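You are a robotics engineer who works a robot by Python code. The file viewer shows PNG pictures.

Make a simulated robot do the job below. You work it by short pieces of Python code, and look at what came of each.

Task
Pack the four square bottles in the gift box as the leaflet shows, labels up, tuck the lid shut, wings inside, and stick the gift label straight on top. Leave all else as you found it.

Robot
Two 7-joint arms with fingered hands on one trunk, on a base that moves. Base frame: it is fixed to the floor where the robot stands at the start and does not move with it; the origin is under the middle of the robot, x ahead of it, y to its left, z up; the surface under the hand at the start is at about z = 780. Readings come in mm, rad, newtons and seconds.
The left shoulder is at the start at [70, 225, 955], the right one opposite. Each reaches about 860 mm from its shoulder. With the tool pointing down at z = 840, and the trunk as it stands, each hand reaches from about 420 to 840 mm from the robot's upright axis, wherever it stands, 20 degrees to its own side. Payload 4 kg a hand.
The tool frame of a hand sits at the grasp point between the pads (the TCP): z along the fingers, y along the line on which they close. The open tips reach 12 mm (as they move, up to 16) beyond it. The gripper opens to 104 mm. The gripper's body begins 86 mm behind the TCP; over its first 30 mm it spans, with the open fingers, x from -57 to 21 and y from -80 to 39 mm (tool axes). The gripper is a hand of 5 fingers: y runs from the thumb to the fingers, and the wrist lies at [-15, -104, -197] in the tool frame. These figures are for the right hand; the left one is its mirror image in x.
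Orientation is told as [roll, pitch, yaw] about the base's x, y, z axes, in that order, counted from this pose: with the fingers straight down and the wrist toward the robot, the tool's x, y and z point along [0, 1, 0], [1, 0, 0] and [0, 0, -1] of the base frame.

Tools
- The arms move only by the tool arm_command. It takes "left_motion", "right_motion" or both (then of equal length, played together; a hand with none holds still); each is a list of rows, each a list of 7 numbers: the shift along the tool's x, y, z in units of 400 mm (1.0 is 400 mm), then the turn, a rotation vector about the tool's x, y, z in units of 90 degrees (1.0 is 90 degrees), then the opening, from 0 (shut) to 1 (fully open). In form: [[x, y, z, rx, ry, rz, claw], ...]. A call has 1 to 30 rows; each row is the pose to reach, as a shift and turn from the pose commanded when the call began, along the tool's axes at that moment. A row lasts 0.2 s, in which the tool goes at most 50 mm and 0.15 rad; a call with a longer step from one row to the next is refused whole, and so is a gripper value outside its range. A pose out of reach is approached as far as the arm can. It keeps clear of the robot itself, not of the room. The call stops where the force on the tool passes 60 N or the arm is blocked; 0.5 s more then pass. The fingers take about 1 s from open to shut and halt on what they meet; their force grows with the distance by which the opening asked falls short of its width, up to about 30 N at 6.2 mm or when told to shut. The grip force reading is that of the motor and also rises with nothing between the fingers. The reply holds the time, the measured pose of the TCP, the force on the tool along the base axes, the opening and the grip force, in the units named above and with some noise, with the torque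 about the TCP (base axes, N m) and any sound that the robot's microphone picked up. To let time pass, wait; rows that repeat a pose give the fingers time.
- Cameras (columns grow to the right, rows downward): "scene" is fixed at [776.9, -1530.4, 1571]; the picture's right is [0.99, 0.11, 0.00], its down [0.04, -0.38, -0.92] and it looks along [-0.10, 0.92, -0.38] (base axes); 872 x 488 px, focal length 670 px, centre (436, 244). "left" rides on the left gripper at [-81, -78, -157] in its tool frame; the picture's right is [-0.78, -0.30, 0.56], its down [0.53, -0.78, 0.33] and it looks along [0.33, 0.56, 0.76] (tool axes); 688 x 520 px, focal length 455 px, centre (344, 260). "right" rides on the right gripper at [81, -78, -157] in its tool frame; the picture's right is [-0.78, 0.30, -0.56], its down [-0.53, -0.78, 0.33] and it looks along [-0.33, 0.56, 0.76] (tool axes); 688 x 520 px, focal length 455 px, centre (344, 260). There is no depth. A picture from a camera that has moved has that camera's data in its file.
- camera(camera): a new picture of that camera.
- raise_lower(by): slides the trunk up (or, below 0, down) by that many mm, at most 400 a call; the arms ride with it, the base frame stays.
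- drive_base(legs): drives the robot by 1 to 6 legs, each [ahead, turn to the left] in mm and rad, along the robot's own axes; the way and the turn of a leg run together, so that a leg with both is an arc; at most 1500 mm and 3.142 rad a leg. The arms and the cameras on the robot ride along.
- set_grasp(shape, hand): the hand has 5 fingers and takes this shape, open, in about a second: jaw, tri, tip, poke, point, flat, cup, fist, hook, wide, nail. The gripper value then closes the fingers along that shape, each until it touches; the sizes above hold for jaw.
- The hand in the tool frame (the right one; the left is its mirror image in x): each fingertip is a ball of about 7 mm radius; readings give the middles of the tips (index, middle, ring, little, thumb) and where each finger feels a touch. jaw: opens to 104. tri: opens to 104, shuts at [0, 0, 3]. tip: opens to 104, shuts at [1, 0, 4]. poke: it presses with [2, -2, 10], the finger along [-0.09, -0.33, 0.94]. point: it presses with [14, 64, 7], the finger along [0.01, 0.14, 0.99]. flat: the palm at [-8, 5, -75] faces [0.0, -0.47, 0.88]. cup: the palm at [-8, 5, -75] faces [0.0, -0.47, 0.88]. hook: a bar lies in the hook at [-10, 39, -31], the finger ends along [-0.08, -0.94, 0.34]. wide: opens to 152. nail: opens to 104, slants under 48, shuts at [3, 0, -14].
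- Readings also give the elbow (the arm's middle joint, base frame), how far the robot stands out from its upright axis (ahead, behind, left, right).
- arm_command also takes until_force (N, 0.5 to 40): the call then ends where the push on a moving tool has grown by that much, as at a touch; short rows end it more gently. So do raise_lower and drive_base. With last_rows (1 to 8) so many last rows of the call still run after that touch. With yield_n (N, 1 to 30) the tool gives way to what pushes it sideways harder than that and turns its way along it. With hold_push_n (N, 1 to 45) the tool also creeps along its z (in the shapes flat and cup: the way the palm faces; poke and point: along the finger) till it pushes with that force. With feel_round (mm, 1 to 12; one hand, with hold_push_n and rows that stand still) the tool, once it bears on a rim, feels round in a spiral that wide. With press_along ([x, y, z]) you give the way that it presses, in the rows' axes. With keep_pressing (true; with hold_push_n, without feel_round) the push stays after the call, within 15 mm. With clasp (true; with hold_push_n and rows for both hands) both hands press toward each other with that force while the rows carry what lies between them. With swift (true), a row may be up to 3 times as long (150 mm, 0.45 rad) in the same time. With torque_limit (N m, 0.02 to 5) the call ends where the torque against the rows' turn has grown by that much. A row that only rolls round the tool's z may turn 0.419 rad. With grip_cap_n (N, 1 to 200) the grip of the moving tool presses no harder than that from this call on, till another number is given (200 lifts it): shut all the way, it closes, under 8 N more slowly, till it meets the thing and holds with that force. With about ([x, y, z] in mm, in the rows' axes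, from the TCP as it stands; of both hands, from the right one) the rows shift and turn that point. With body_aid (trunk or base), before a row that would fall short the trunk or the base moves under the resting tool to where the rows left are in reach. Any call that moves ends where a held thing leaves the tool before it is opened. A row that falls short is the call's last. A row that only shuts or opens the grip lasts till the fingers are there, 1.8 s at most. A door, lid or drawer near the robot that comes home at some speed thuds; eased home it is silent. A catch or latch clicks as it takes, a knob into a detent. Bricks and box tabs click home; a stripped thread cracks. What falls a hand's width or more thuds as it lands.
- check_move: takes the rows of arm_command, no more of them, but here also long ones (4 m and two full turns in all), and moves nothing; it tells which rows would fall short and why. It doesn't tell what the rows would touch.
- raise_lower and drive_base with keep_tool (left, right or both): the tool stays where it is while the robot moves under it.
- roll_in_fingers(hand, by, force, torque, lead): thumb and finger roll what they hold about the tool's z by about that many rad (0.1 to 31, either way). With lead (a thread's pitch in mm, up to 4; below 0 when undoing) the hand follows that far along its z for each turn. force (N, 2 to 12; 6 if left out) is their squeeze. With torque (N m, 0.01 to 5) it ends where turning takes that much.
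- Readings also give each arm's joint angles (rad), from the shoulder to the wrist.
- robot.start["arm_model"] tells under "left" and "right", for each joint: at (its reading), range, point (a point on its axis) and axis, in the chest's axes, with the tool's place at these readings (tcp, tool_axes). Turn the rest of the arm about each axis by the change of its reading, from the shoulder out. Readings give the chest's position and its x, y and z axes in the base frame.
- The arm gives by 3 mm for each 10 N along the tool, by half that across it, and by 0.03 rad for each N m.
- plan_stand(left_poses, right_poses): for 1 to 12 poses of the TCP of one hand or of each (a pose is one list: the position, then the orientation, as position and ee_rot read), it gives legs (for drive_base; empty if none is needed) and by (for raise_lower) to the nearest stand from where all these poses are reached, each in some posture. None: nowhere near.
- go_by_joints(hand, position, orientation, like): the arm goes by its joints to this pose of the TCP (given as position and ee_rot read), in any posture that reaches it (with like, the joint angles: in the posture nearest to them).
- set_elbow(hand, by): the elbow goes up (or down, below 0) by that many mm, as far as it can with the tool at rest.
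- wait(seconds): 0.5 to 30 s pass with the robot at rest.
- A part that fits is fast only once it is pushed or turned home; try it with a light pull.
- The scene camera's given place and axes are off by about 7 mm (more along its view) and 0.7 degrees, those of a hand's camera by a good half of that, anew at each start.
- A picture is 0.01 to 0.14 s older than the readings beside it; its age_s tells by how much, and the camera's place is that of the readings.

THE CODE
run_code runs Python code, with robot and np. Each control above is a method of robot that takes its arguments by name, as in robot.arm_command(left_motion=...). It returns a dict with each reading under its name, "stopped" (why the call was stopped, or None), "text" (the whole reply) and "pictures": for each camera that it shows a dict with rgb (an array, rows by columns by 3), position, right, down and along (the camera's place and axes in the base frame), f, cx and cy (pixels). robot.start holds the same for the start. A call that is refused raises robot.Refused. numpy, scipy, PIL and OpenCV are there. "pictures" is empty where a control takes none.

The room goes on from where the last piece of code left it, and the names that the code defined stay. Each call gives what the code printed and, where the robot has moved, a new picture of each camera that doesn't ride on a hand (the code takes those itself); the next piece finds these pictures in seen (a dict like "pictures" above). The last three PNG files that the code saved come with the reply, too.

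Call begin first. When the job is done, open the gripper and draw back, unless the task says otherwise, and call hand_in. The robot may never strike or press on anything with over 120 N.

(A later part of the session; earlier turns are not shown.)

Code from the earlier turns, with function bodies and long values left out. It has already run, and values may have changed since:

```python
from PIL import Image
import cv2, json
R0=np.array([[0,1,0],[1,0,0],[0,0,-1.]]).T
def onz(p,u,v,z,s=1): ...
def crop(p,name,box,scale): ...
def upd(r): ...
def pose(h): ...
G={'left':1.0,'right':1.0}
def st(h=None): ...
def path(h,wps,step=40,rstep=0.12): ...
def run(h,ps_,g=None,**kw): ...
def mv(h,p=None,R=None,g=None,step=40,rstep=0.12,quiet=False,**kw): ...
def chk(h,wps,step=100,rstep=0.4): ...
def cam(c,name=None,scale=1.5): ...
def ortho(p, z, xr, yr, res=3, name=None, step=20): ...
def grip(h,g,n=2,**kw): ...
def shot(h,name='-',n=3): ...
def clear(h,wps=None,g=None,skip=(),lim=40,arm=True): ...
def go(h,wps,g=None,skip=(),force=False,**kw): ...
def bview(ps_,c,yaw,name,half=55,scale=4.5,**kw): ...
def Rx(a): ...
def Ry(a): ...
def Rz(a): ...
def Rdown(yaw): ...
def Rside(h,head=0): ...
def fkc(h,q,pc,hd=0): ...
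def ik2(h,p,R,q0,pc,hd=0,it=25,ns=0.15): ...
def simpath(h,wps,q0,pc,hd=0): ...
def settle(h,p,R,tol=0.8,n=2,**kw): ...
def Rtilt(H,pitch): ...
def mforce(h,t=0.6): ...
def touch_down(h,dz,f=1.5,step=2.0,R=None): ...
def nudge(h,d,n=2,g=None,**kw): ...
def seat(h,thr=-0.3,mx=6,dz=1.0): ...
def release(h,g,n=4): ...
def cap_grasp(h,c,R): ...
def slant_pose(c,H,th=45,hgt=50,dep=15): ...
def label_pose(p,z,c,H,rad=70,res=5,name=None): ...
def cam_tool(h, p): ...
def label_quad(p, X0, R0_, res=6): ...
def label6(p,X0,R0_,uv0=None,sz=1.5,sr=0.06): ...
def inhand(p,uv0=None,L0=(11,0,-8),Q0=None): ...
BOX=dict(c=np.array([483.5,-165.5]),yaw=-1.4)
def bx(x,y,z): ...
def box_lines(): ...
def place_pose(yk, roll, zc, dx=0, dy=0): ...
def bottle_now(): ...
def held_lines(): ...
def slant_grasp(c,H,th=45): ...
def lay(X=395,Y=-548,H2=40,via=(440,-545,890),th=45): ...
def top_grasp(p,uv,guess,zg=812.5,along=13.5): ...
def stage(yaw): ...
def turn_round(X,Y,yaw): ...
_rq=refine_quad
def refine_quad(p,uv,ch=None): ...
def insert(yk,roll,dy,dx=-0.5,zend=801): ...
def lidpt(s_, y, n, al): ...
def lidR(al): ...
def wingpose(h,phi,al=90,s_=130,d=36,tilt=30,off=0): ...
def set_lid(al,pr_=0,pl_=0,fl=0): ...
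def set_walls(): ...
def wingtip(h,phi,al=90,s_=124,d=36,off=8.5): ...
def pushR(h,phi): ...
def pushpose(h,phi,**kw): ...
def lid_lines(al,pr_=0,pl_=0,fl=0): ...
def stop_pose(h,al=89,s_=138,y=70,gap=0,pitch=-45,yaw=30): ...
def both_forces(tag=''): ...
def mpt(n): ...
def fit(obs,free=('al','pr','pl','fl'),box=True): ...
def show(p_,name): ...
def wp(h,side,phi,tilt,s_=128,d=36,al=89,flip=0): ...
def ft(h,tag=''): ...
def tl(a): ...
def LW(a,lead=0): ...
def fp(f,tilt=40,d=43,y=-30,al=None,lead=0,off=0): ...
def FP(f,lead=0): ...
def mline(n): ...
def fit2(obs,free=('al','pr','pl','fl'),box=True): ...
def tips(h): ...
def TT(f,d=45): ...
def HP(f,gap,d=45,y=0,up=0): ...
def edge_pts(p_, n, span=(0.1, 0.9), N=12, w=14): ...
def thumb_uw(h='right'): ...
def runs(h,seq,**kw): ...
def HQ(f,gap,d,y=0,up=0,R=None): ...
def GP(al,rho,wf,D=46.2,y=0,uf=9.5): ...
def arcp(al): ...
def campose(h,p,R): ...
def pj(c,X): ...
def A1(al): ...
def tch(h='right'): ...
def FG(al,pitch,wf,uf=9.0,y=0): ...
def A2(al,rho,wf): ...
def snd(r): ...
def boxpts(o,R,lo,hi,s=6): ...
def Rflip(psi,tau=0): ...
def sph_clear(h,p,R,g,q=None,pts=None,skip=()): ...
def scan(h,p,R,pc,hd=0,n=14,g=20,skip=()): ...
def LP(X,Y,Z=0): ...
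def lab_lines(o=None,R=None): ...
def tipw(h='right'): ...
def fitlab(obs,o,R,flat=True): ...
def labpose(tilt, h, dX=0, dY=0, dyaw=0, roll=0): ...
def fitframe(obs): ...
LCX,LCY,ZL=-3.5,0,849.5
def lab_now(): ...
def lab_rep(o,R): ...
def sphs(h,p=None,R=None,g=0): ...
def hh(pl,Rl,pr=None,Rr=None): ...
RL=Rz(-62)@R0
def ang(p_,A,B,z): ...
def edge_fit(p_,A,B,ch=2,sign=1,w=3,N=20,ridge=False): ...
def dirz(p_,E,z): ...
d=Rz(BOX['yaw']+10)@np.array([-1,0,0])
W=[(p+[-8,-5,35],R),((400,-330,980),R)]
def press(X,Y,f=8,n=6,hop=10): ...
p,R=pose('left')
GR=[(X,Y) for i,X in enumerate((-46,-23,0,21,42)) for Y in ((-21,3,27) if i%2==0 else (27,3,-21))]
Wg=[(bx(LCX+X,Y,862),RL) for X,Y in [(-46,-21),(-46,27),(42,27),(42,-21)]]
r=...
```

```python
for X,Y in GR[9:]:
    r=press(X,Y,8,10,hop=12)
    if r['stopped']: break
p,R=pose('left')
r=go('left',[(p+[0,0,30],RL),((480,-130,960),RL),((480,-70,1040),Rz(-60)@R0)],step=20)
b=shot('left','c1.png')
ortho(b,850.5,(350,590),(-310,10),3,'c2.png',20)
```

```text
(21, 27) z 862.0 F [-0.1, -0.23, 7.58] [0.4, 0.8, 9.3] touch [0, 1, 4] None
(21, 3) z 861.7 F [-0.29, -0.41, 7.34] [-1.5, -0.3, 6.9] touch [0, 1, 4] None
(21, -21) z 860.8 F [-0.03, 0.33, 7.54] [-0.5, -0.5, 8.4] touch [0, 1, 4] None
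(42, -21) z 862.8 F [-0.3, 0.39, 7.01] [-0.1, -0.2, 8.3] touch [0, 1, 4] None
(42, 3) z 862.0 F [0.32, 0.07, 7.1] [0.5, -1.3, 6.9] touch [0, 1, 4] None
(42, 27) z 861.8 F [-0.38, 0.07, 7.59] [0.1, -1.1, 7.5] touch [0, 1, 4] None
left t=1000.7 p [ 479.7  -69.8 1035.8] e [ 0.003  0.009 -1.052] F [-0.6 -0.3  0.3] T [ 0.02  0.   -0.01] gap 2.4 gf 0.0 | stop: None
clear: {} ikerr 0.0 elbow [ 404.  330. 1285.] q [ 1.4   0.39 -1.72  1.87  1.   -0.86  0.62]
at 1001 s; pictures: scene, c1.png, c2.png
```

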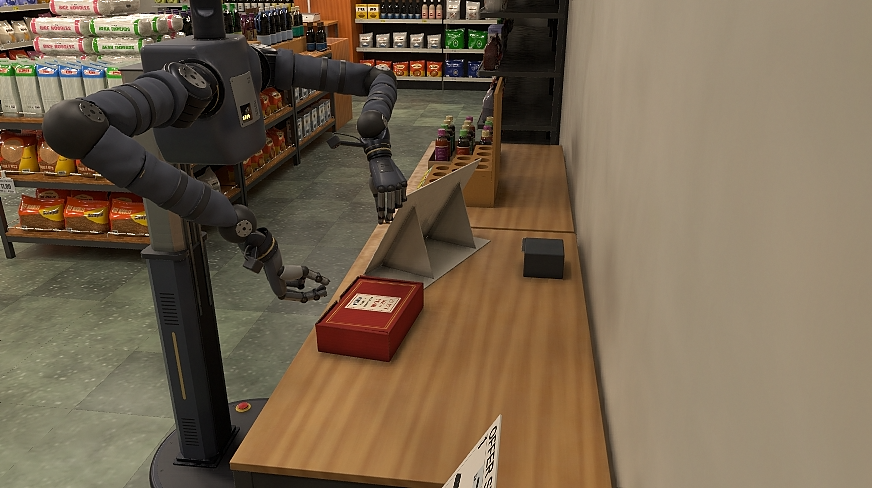

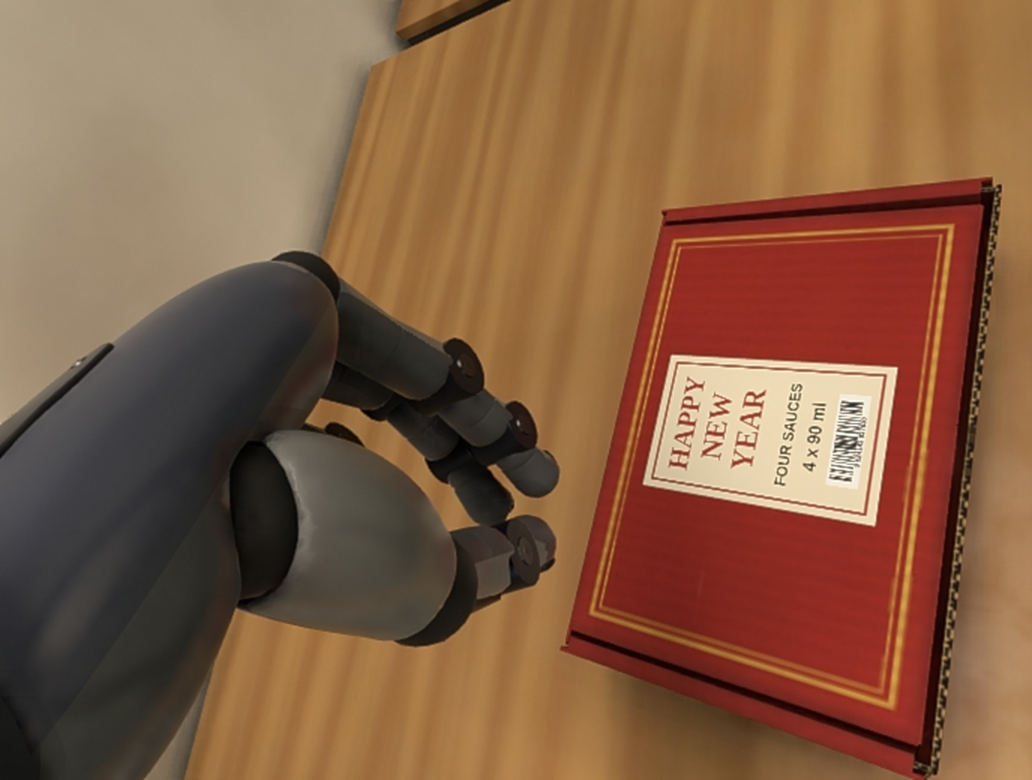

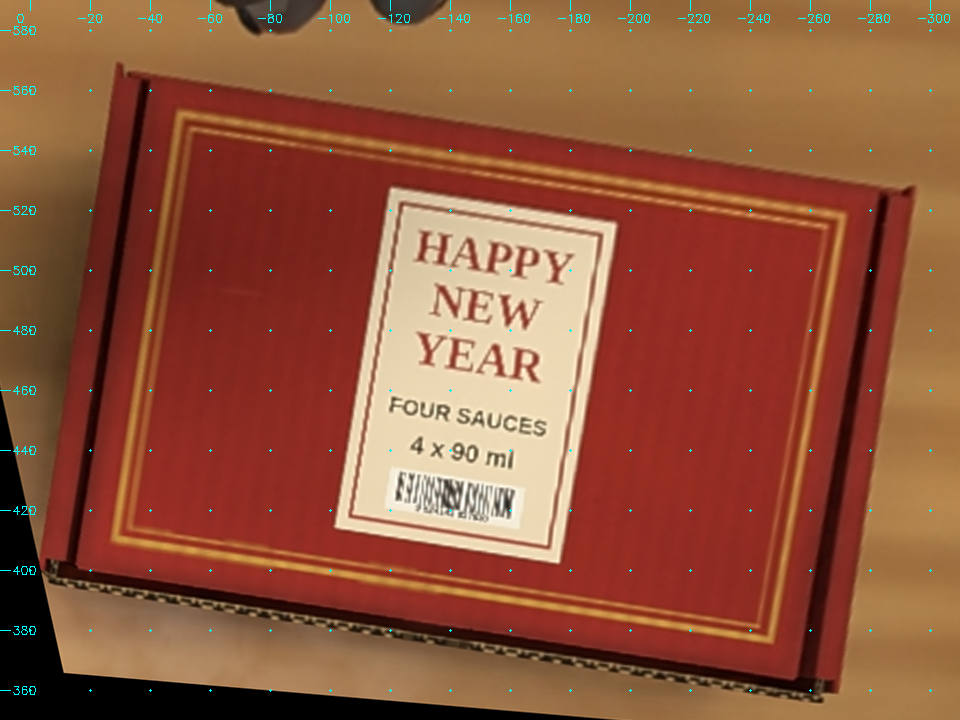

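```python
def lab_vs_frame(p_,lc,fc):
    uv=_rq(p_,np.array(lc)/1.5,2); X=np.array([onz(p_,u,v,850.5,1)[:2] for u,v in uv])
    F=[]
    for i in range(4):
        A,B=np.array(fc[i],float),np.array(fc[(i+1)%4],float); F.append(dirz(p_,edge_fit(p_,A+(B-A)*0.08,A+(B-A)*0.92,1,ridge=True,w=2),850.5))
    fy=np.mean([f[0] for f in F]); ly=np.mean([(np.degrees(np.arctan2(*(X[(i+1)%4]-X[i])[::-1]))+45)%90-45 for i in range(4)])
    Fc=np.mean([onz(p_,u,v,850.5,1.5)[:2] for u,v in fc],0)
    print('frame yaw %.2f label yaw %.2f'%(fy,ly),'frame c',Fc.round(1),'label offset',(Rz(fy)[:2,:2].T@(X.mean(0)-Fc)).round(1))
LCp=[(671,354),(897,368),(875,526),(642,485)]; FCp=[(674,240),(952,227),(893,707),(591,613)]
lab_vs_frame(b,LCp,FCp); VP=pose('left')
r=go('left',[((475,-135,950),RL),(bx(LCX,8,890),RL)],step=20)
r=press(0,8,2.5,8,hop=12)
p,R=pose('left'); v=R.T@(Rz(BOX['yaw'])@np.array([0,-16,0]))/400
r=upd(robot.arm_command(left_motion=[list(v*(i+1)/8)+[0,0,0,float(G['left'])] for i in range(8)],hold_push_n=2.5)); st('left'); print(pose('left')[0]-p)
p,R=pose('left')
r=go('left',[(p+[0,0,30],RL),((480,-130,960),RL),VP],step=20)
b=shot('left','c1.png'); lab_vs_frame(b,LCp,FCp)
```

```text
frame yaw -8.98 label yaw -9.27 frame c [ 464.4 -148.8] label offset [0.5 0.6]
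left t=1003.5 p [ 465.5 -140.8  890.7] e [ 0.001  0.    -1.077] F [ 0.4 -1.1 -0.3] T [-0.01 -0.01  0.05] gap 2.4 gf 0.1 | stop: None
clear: {('hand', 'lid'): (30.5, 'wp', 0, 'sph', 4)} ikerr 0.0 elbow [ 391.  248. 1193.] q [ 1.12  0.13 -1.82  1.5   0.72 -0.69  0.66]
(0, 8) z 861.0 F [-0.01, -0.02, 0.74] [0.6, -0.7, 3.0] touch [0] None
left t=1008.6 p [ 460.8 -155.3  861.1] e [ 0.001  0.    -1.077] F [-0.4  0.3  2.4] T [0.   0.07 0.03] gap 2.1 gf 0.1 | stop: None
[ -4.  -15.    0.1]
left t=1011.4 p [ 484.4  -71.4 1034.9] e [-0.003  0.013 -1.06 ] F [ 0.  -0.5 -0.2] T [-0.01  0.03 -0.02] gap 4.3 gf 0.0 | stop: None
clear: {} ikerr 0.0 elbow [ 405.  329. 1283.] q [ 1.4   0.39 -1.71  1.85  1.02 -0.86  0.58]
frame yaw -9.12 label yaw -9.21 frame c [ 466.2 -150.8] label offset [-1.4  1.4]
at 1011 s; pictures: scene, c1.png
```

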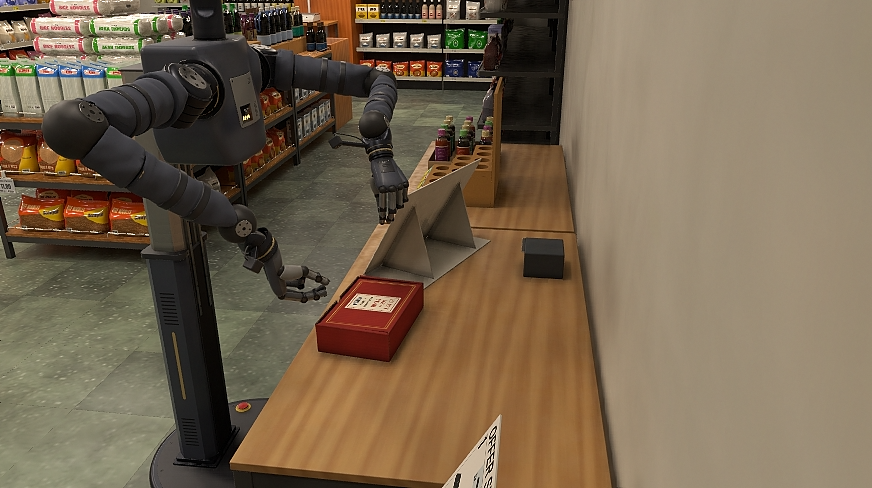

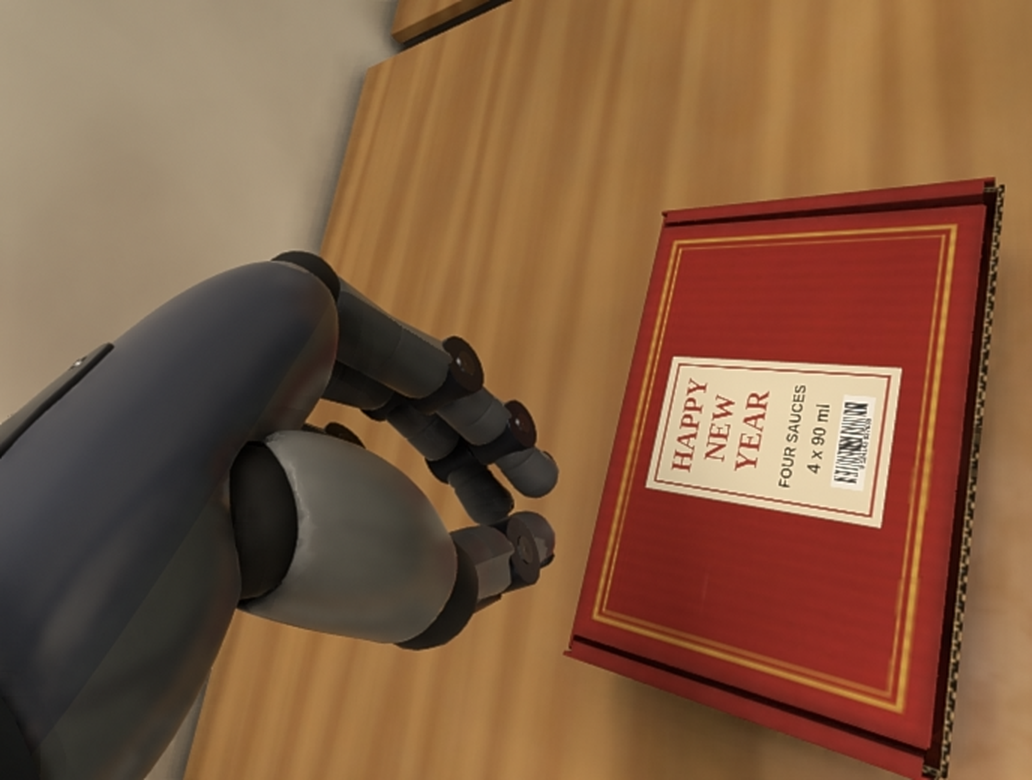

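```python
r=go('left',[((470,-40,1130),Rz(-60)@R0)])
p,R=pose('right'); r=go('right',[((440,-400,1020),R)])
grip('left',1.0,2); grip('right',1.0,2)
r=upd(robot.wait(seconds=10)); snd(r)
b=shot('left','c1.png')
r=upd(robot.drive_base(legs=[[-200,0]])); print(r['stopped'],r['robot x, y, heading']); st('left'); st('right')
sc=cam('scene','-')
s0=robot.start['pictures']['scene']['rgb']
A=np.asarray(s0)[100:488,220:640].astype(np.uint8);B=np.asarray(sc['rgb'])[100:488,220:640].astype(np.uint8)
D=np.clip(np.abs(cv2.GaussianBlur(A,(0,0),1).astype(int)-cv2.GaussianBlur(B,(0,0),1).astype(int))*3,0,255).astype(np.uint8)
Image.fromarray(np.hstack([A,B,D])).resize((1680,517),Image.BICUBIC).save('c2.png')
crop(sc,'c3.png',(290,240,450,380),6)
```

```text
left t=1012.6 p [ 466.2  -37.9 1129.9] e [ 0.004 -0.002 -1.039] F [-0.1  0.6  0.1] T [0.   0.   0.02] gap 0.9 gf 0.1 | stop: None
clear: {} ikerr 0.0 elbow [ 393.  367. 1336.] q [ 1.55  0.51 -1.6   2.04  1.18 -0.98  0.6 ]
right t=1015.6 p [ 440.5 -399.  1020.7] e [-0.607  1.177  2.995] F [-0.1  0.3  0.4] T [0.02 0.03 0.  ] gap 7.0 gf 0.1 | stop: None
clear: {} ikerr 0.0 elbow [ 173. -525. 1458.] q [-0.46  2.04 -0.54  2.04  0.67  0.22 -2.1 ]
None [-175.2, -4.8, 0.005]
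left t=1040.2 p [ 272.5  -36.6 1128.5] e [ 0.005 -0.002 -1.034] F [-0.4  0.   0.3] T [ 0.    0.01 -0.04] gap 96.7 gf 0.1 | stop: None
right t=1040.2 p [ 244.7 -398.2 1020. ] e [-0.605  1.175  3.002] F [0.2 0.6 0.4] T [0.   0.02 0.  ] gap 96.6 gf 0.1 | stop: None
at 1040 s; pictures: scene, c1.png, c2.png, c3.png
```

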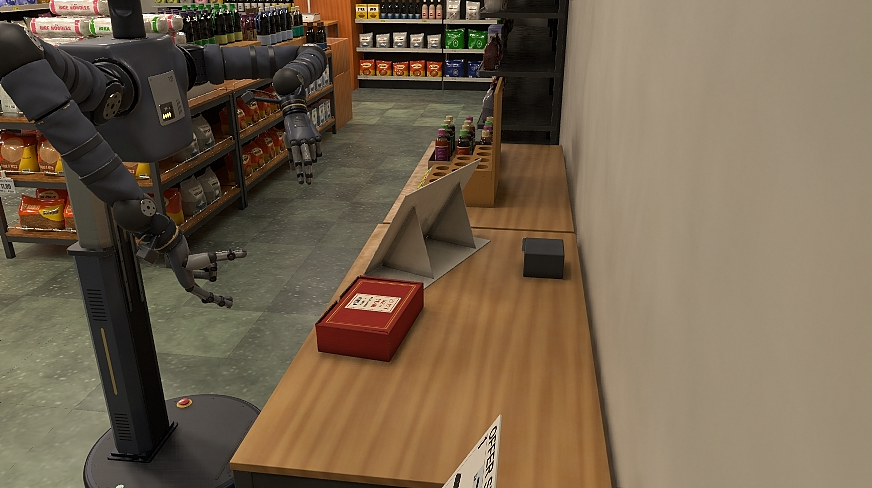

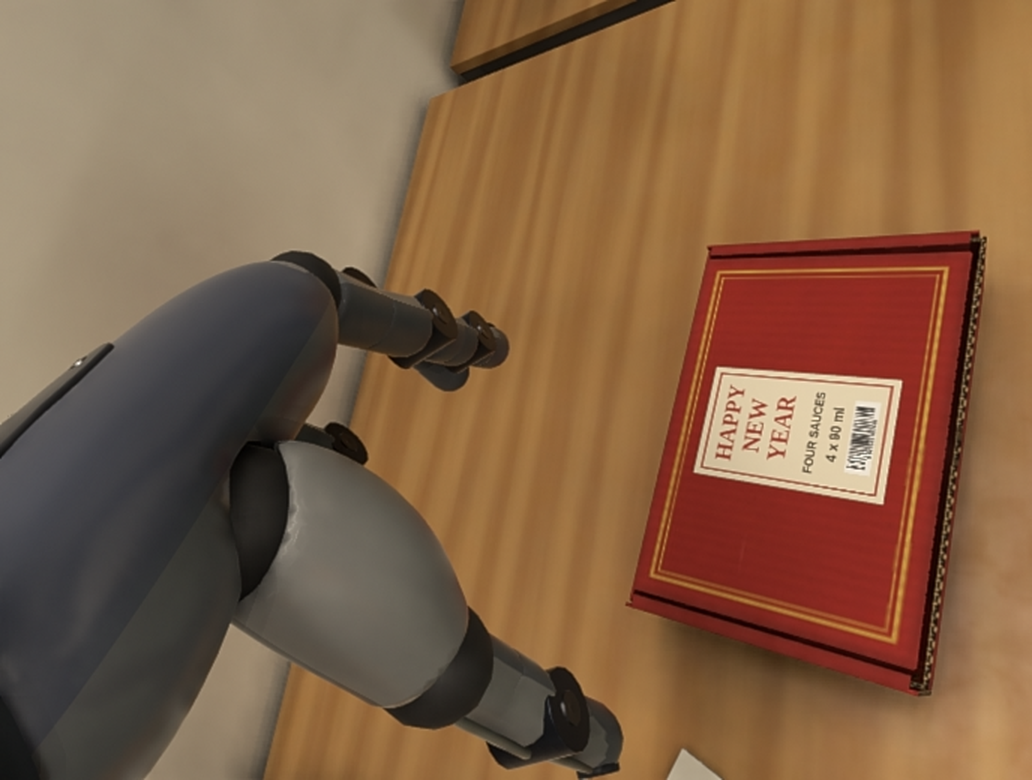

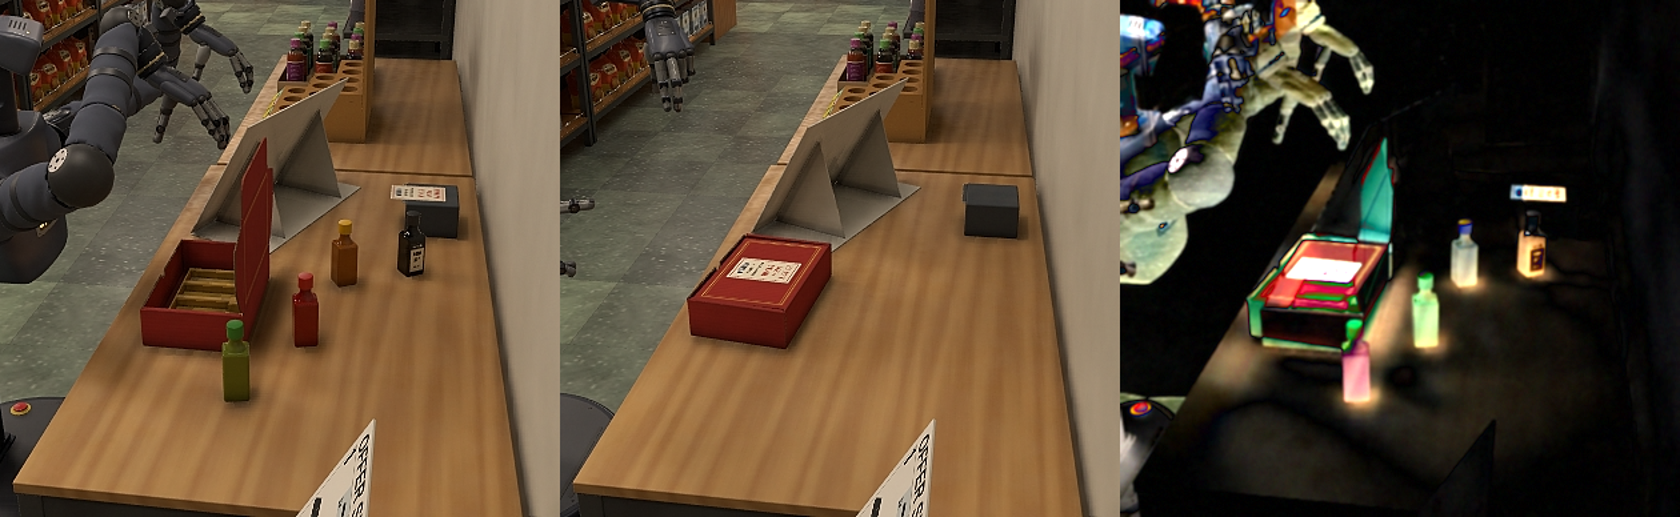

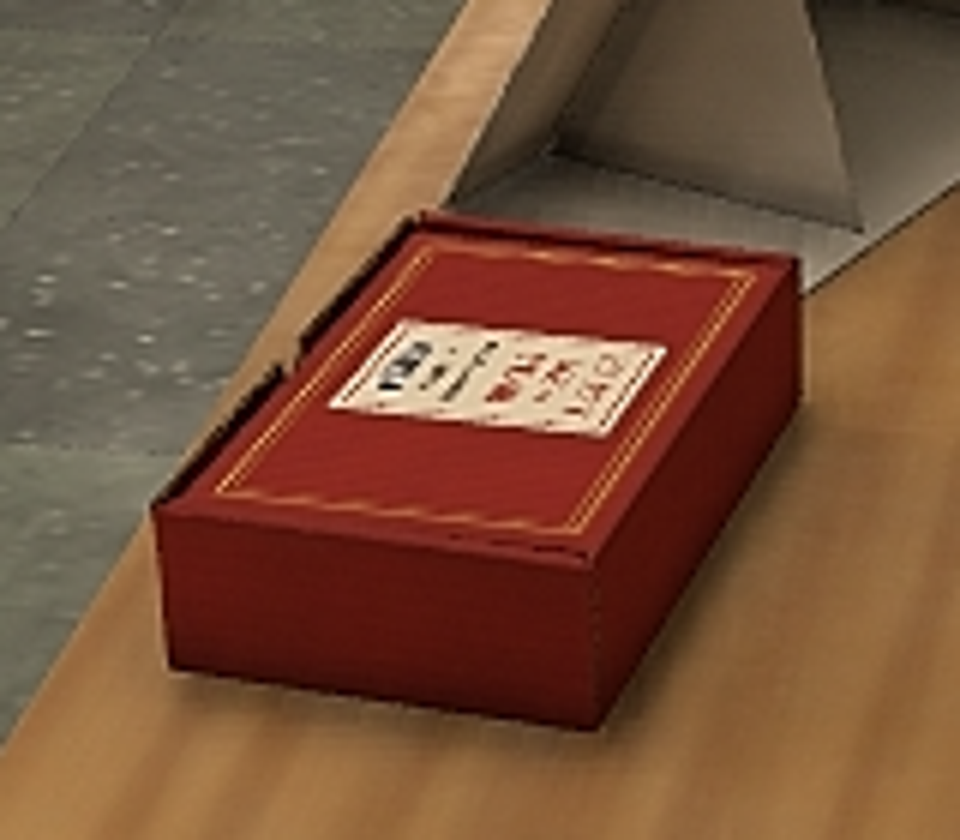

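Request:
hand_in()

```text
Handed in.
```

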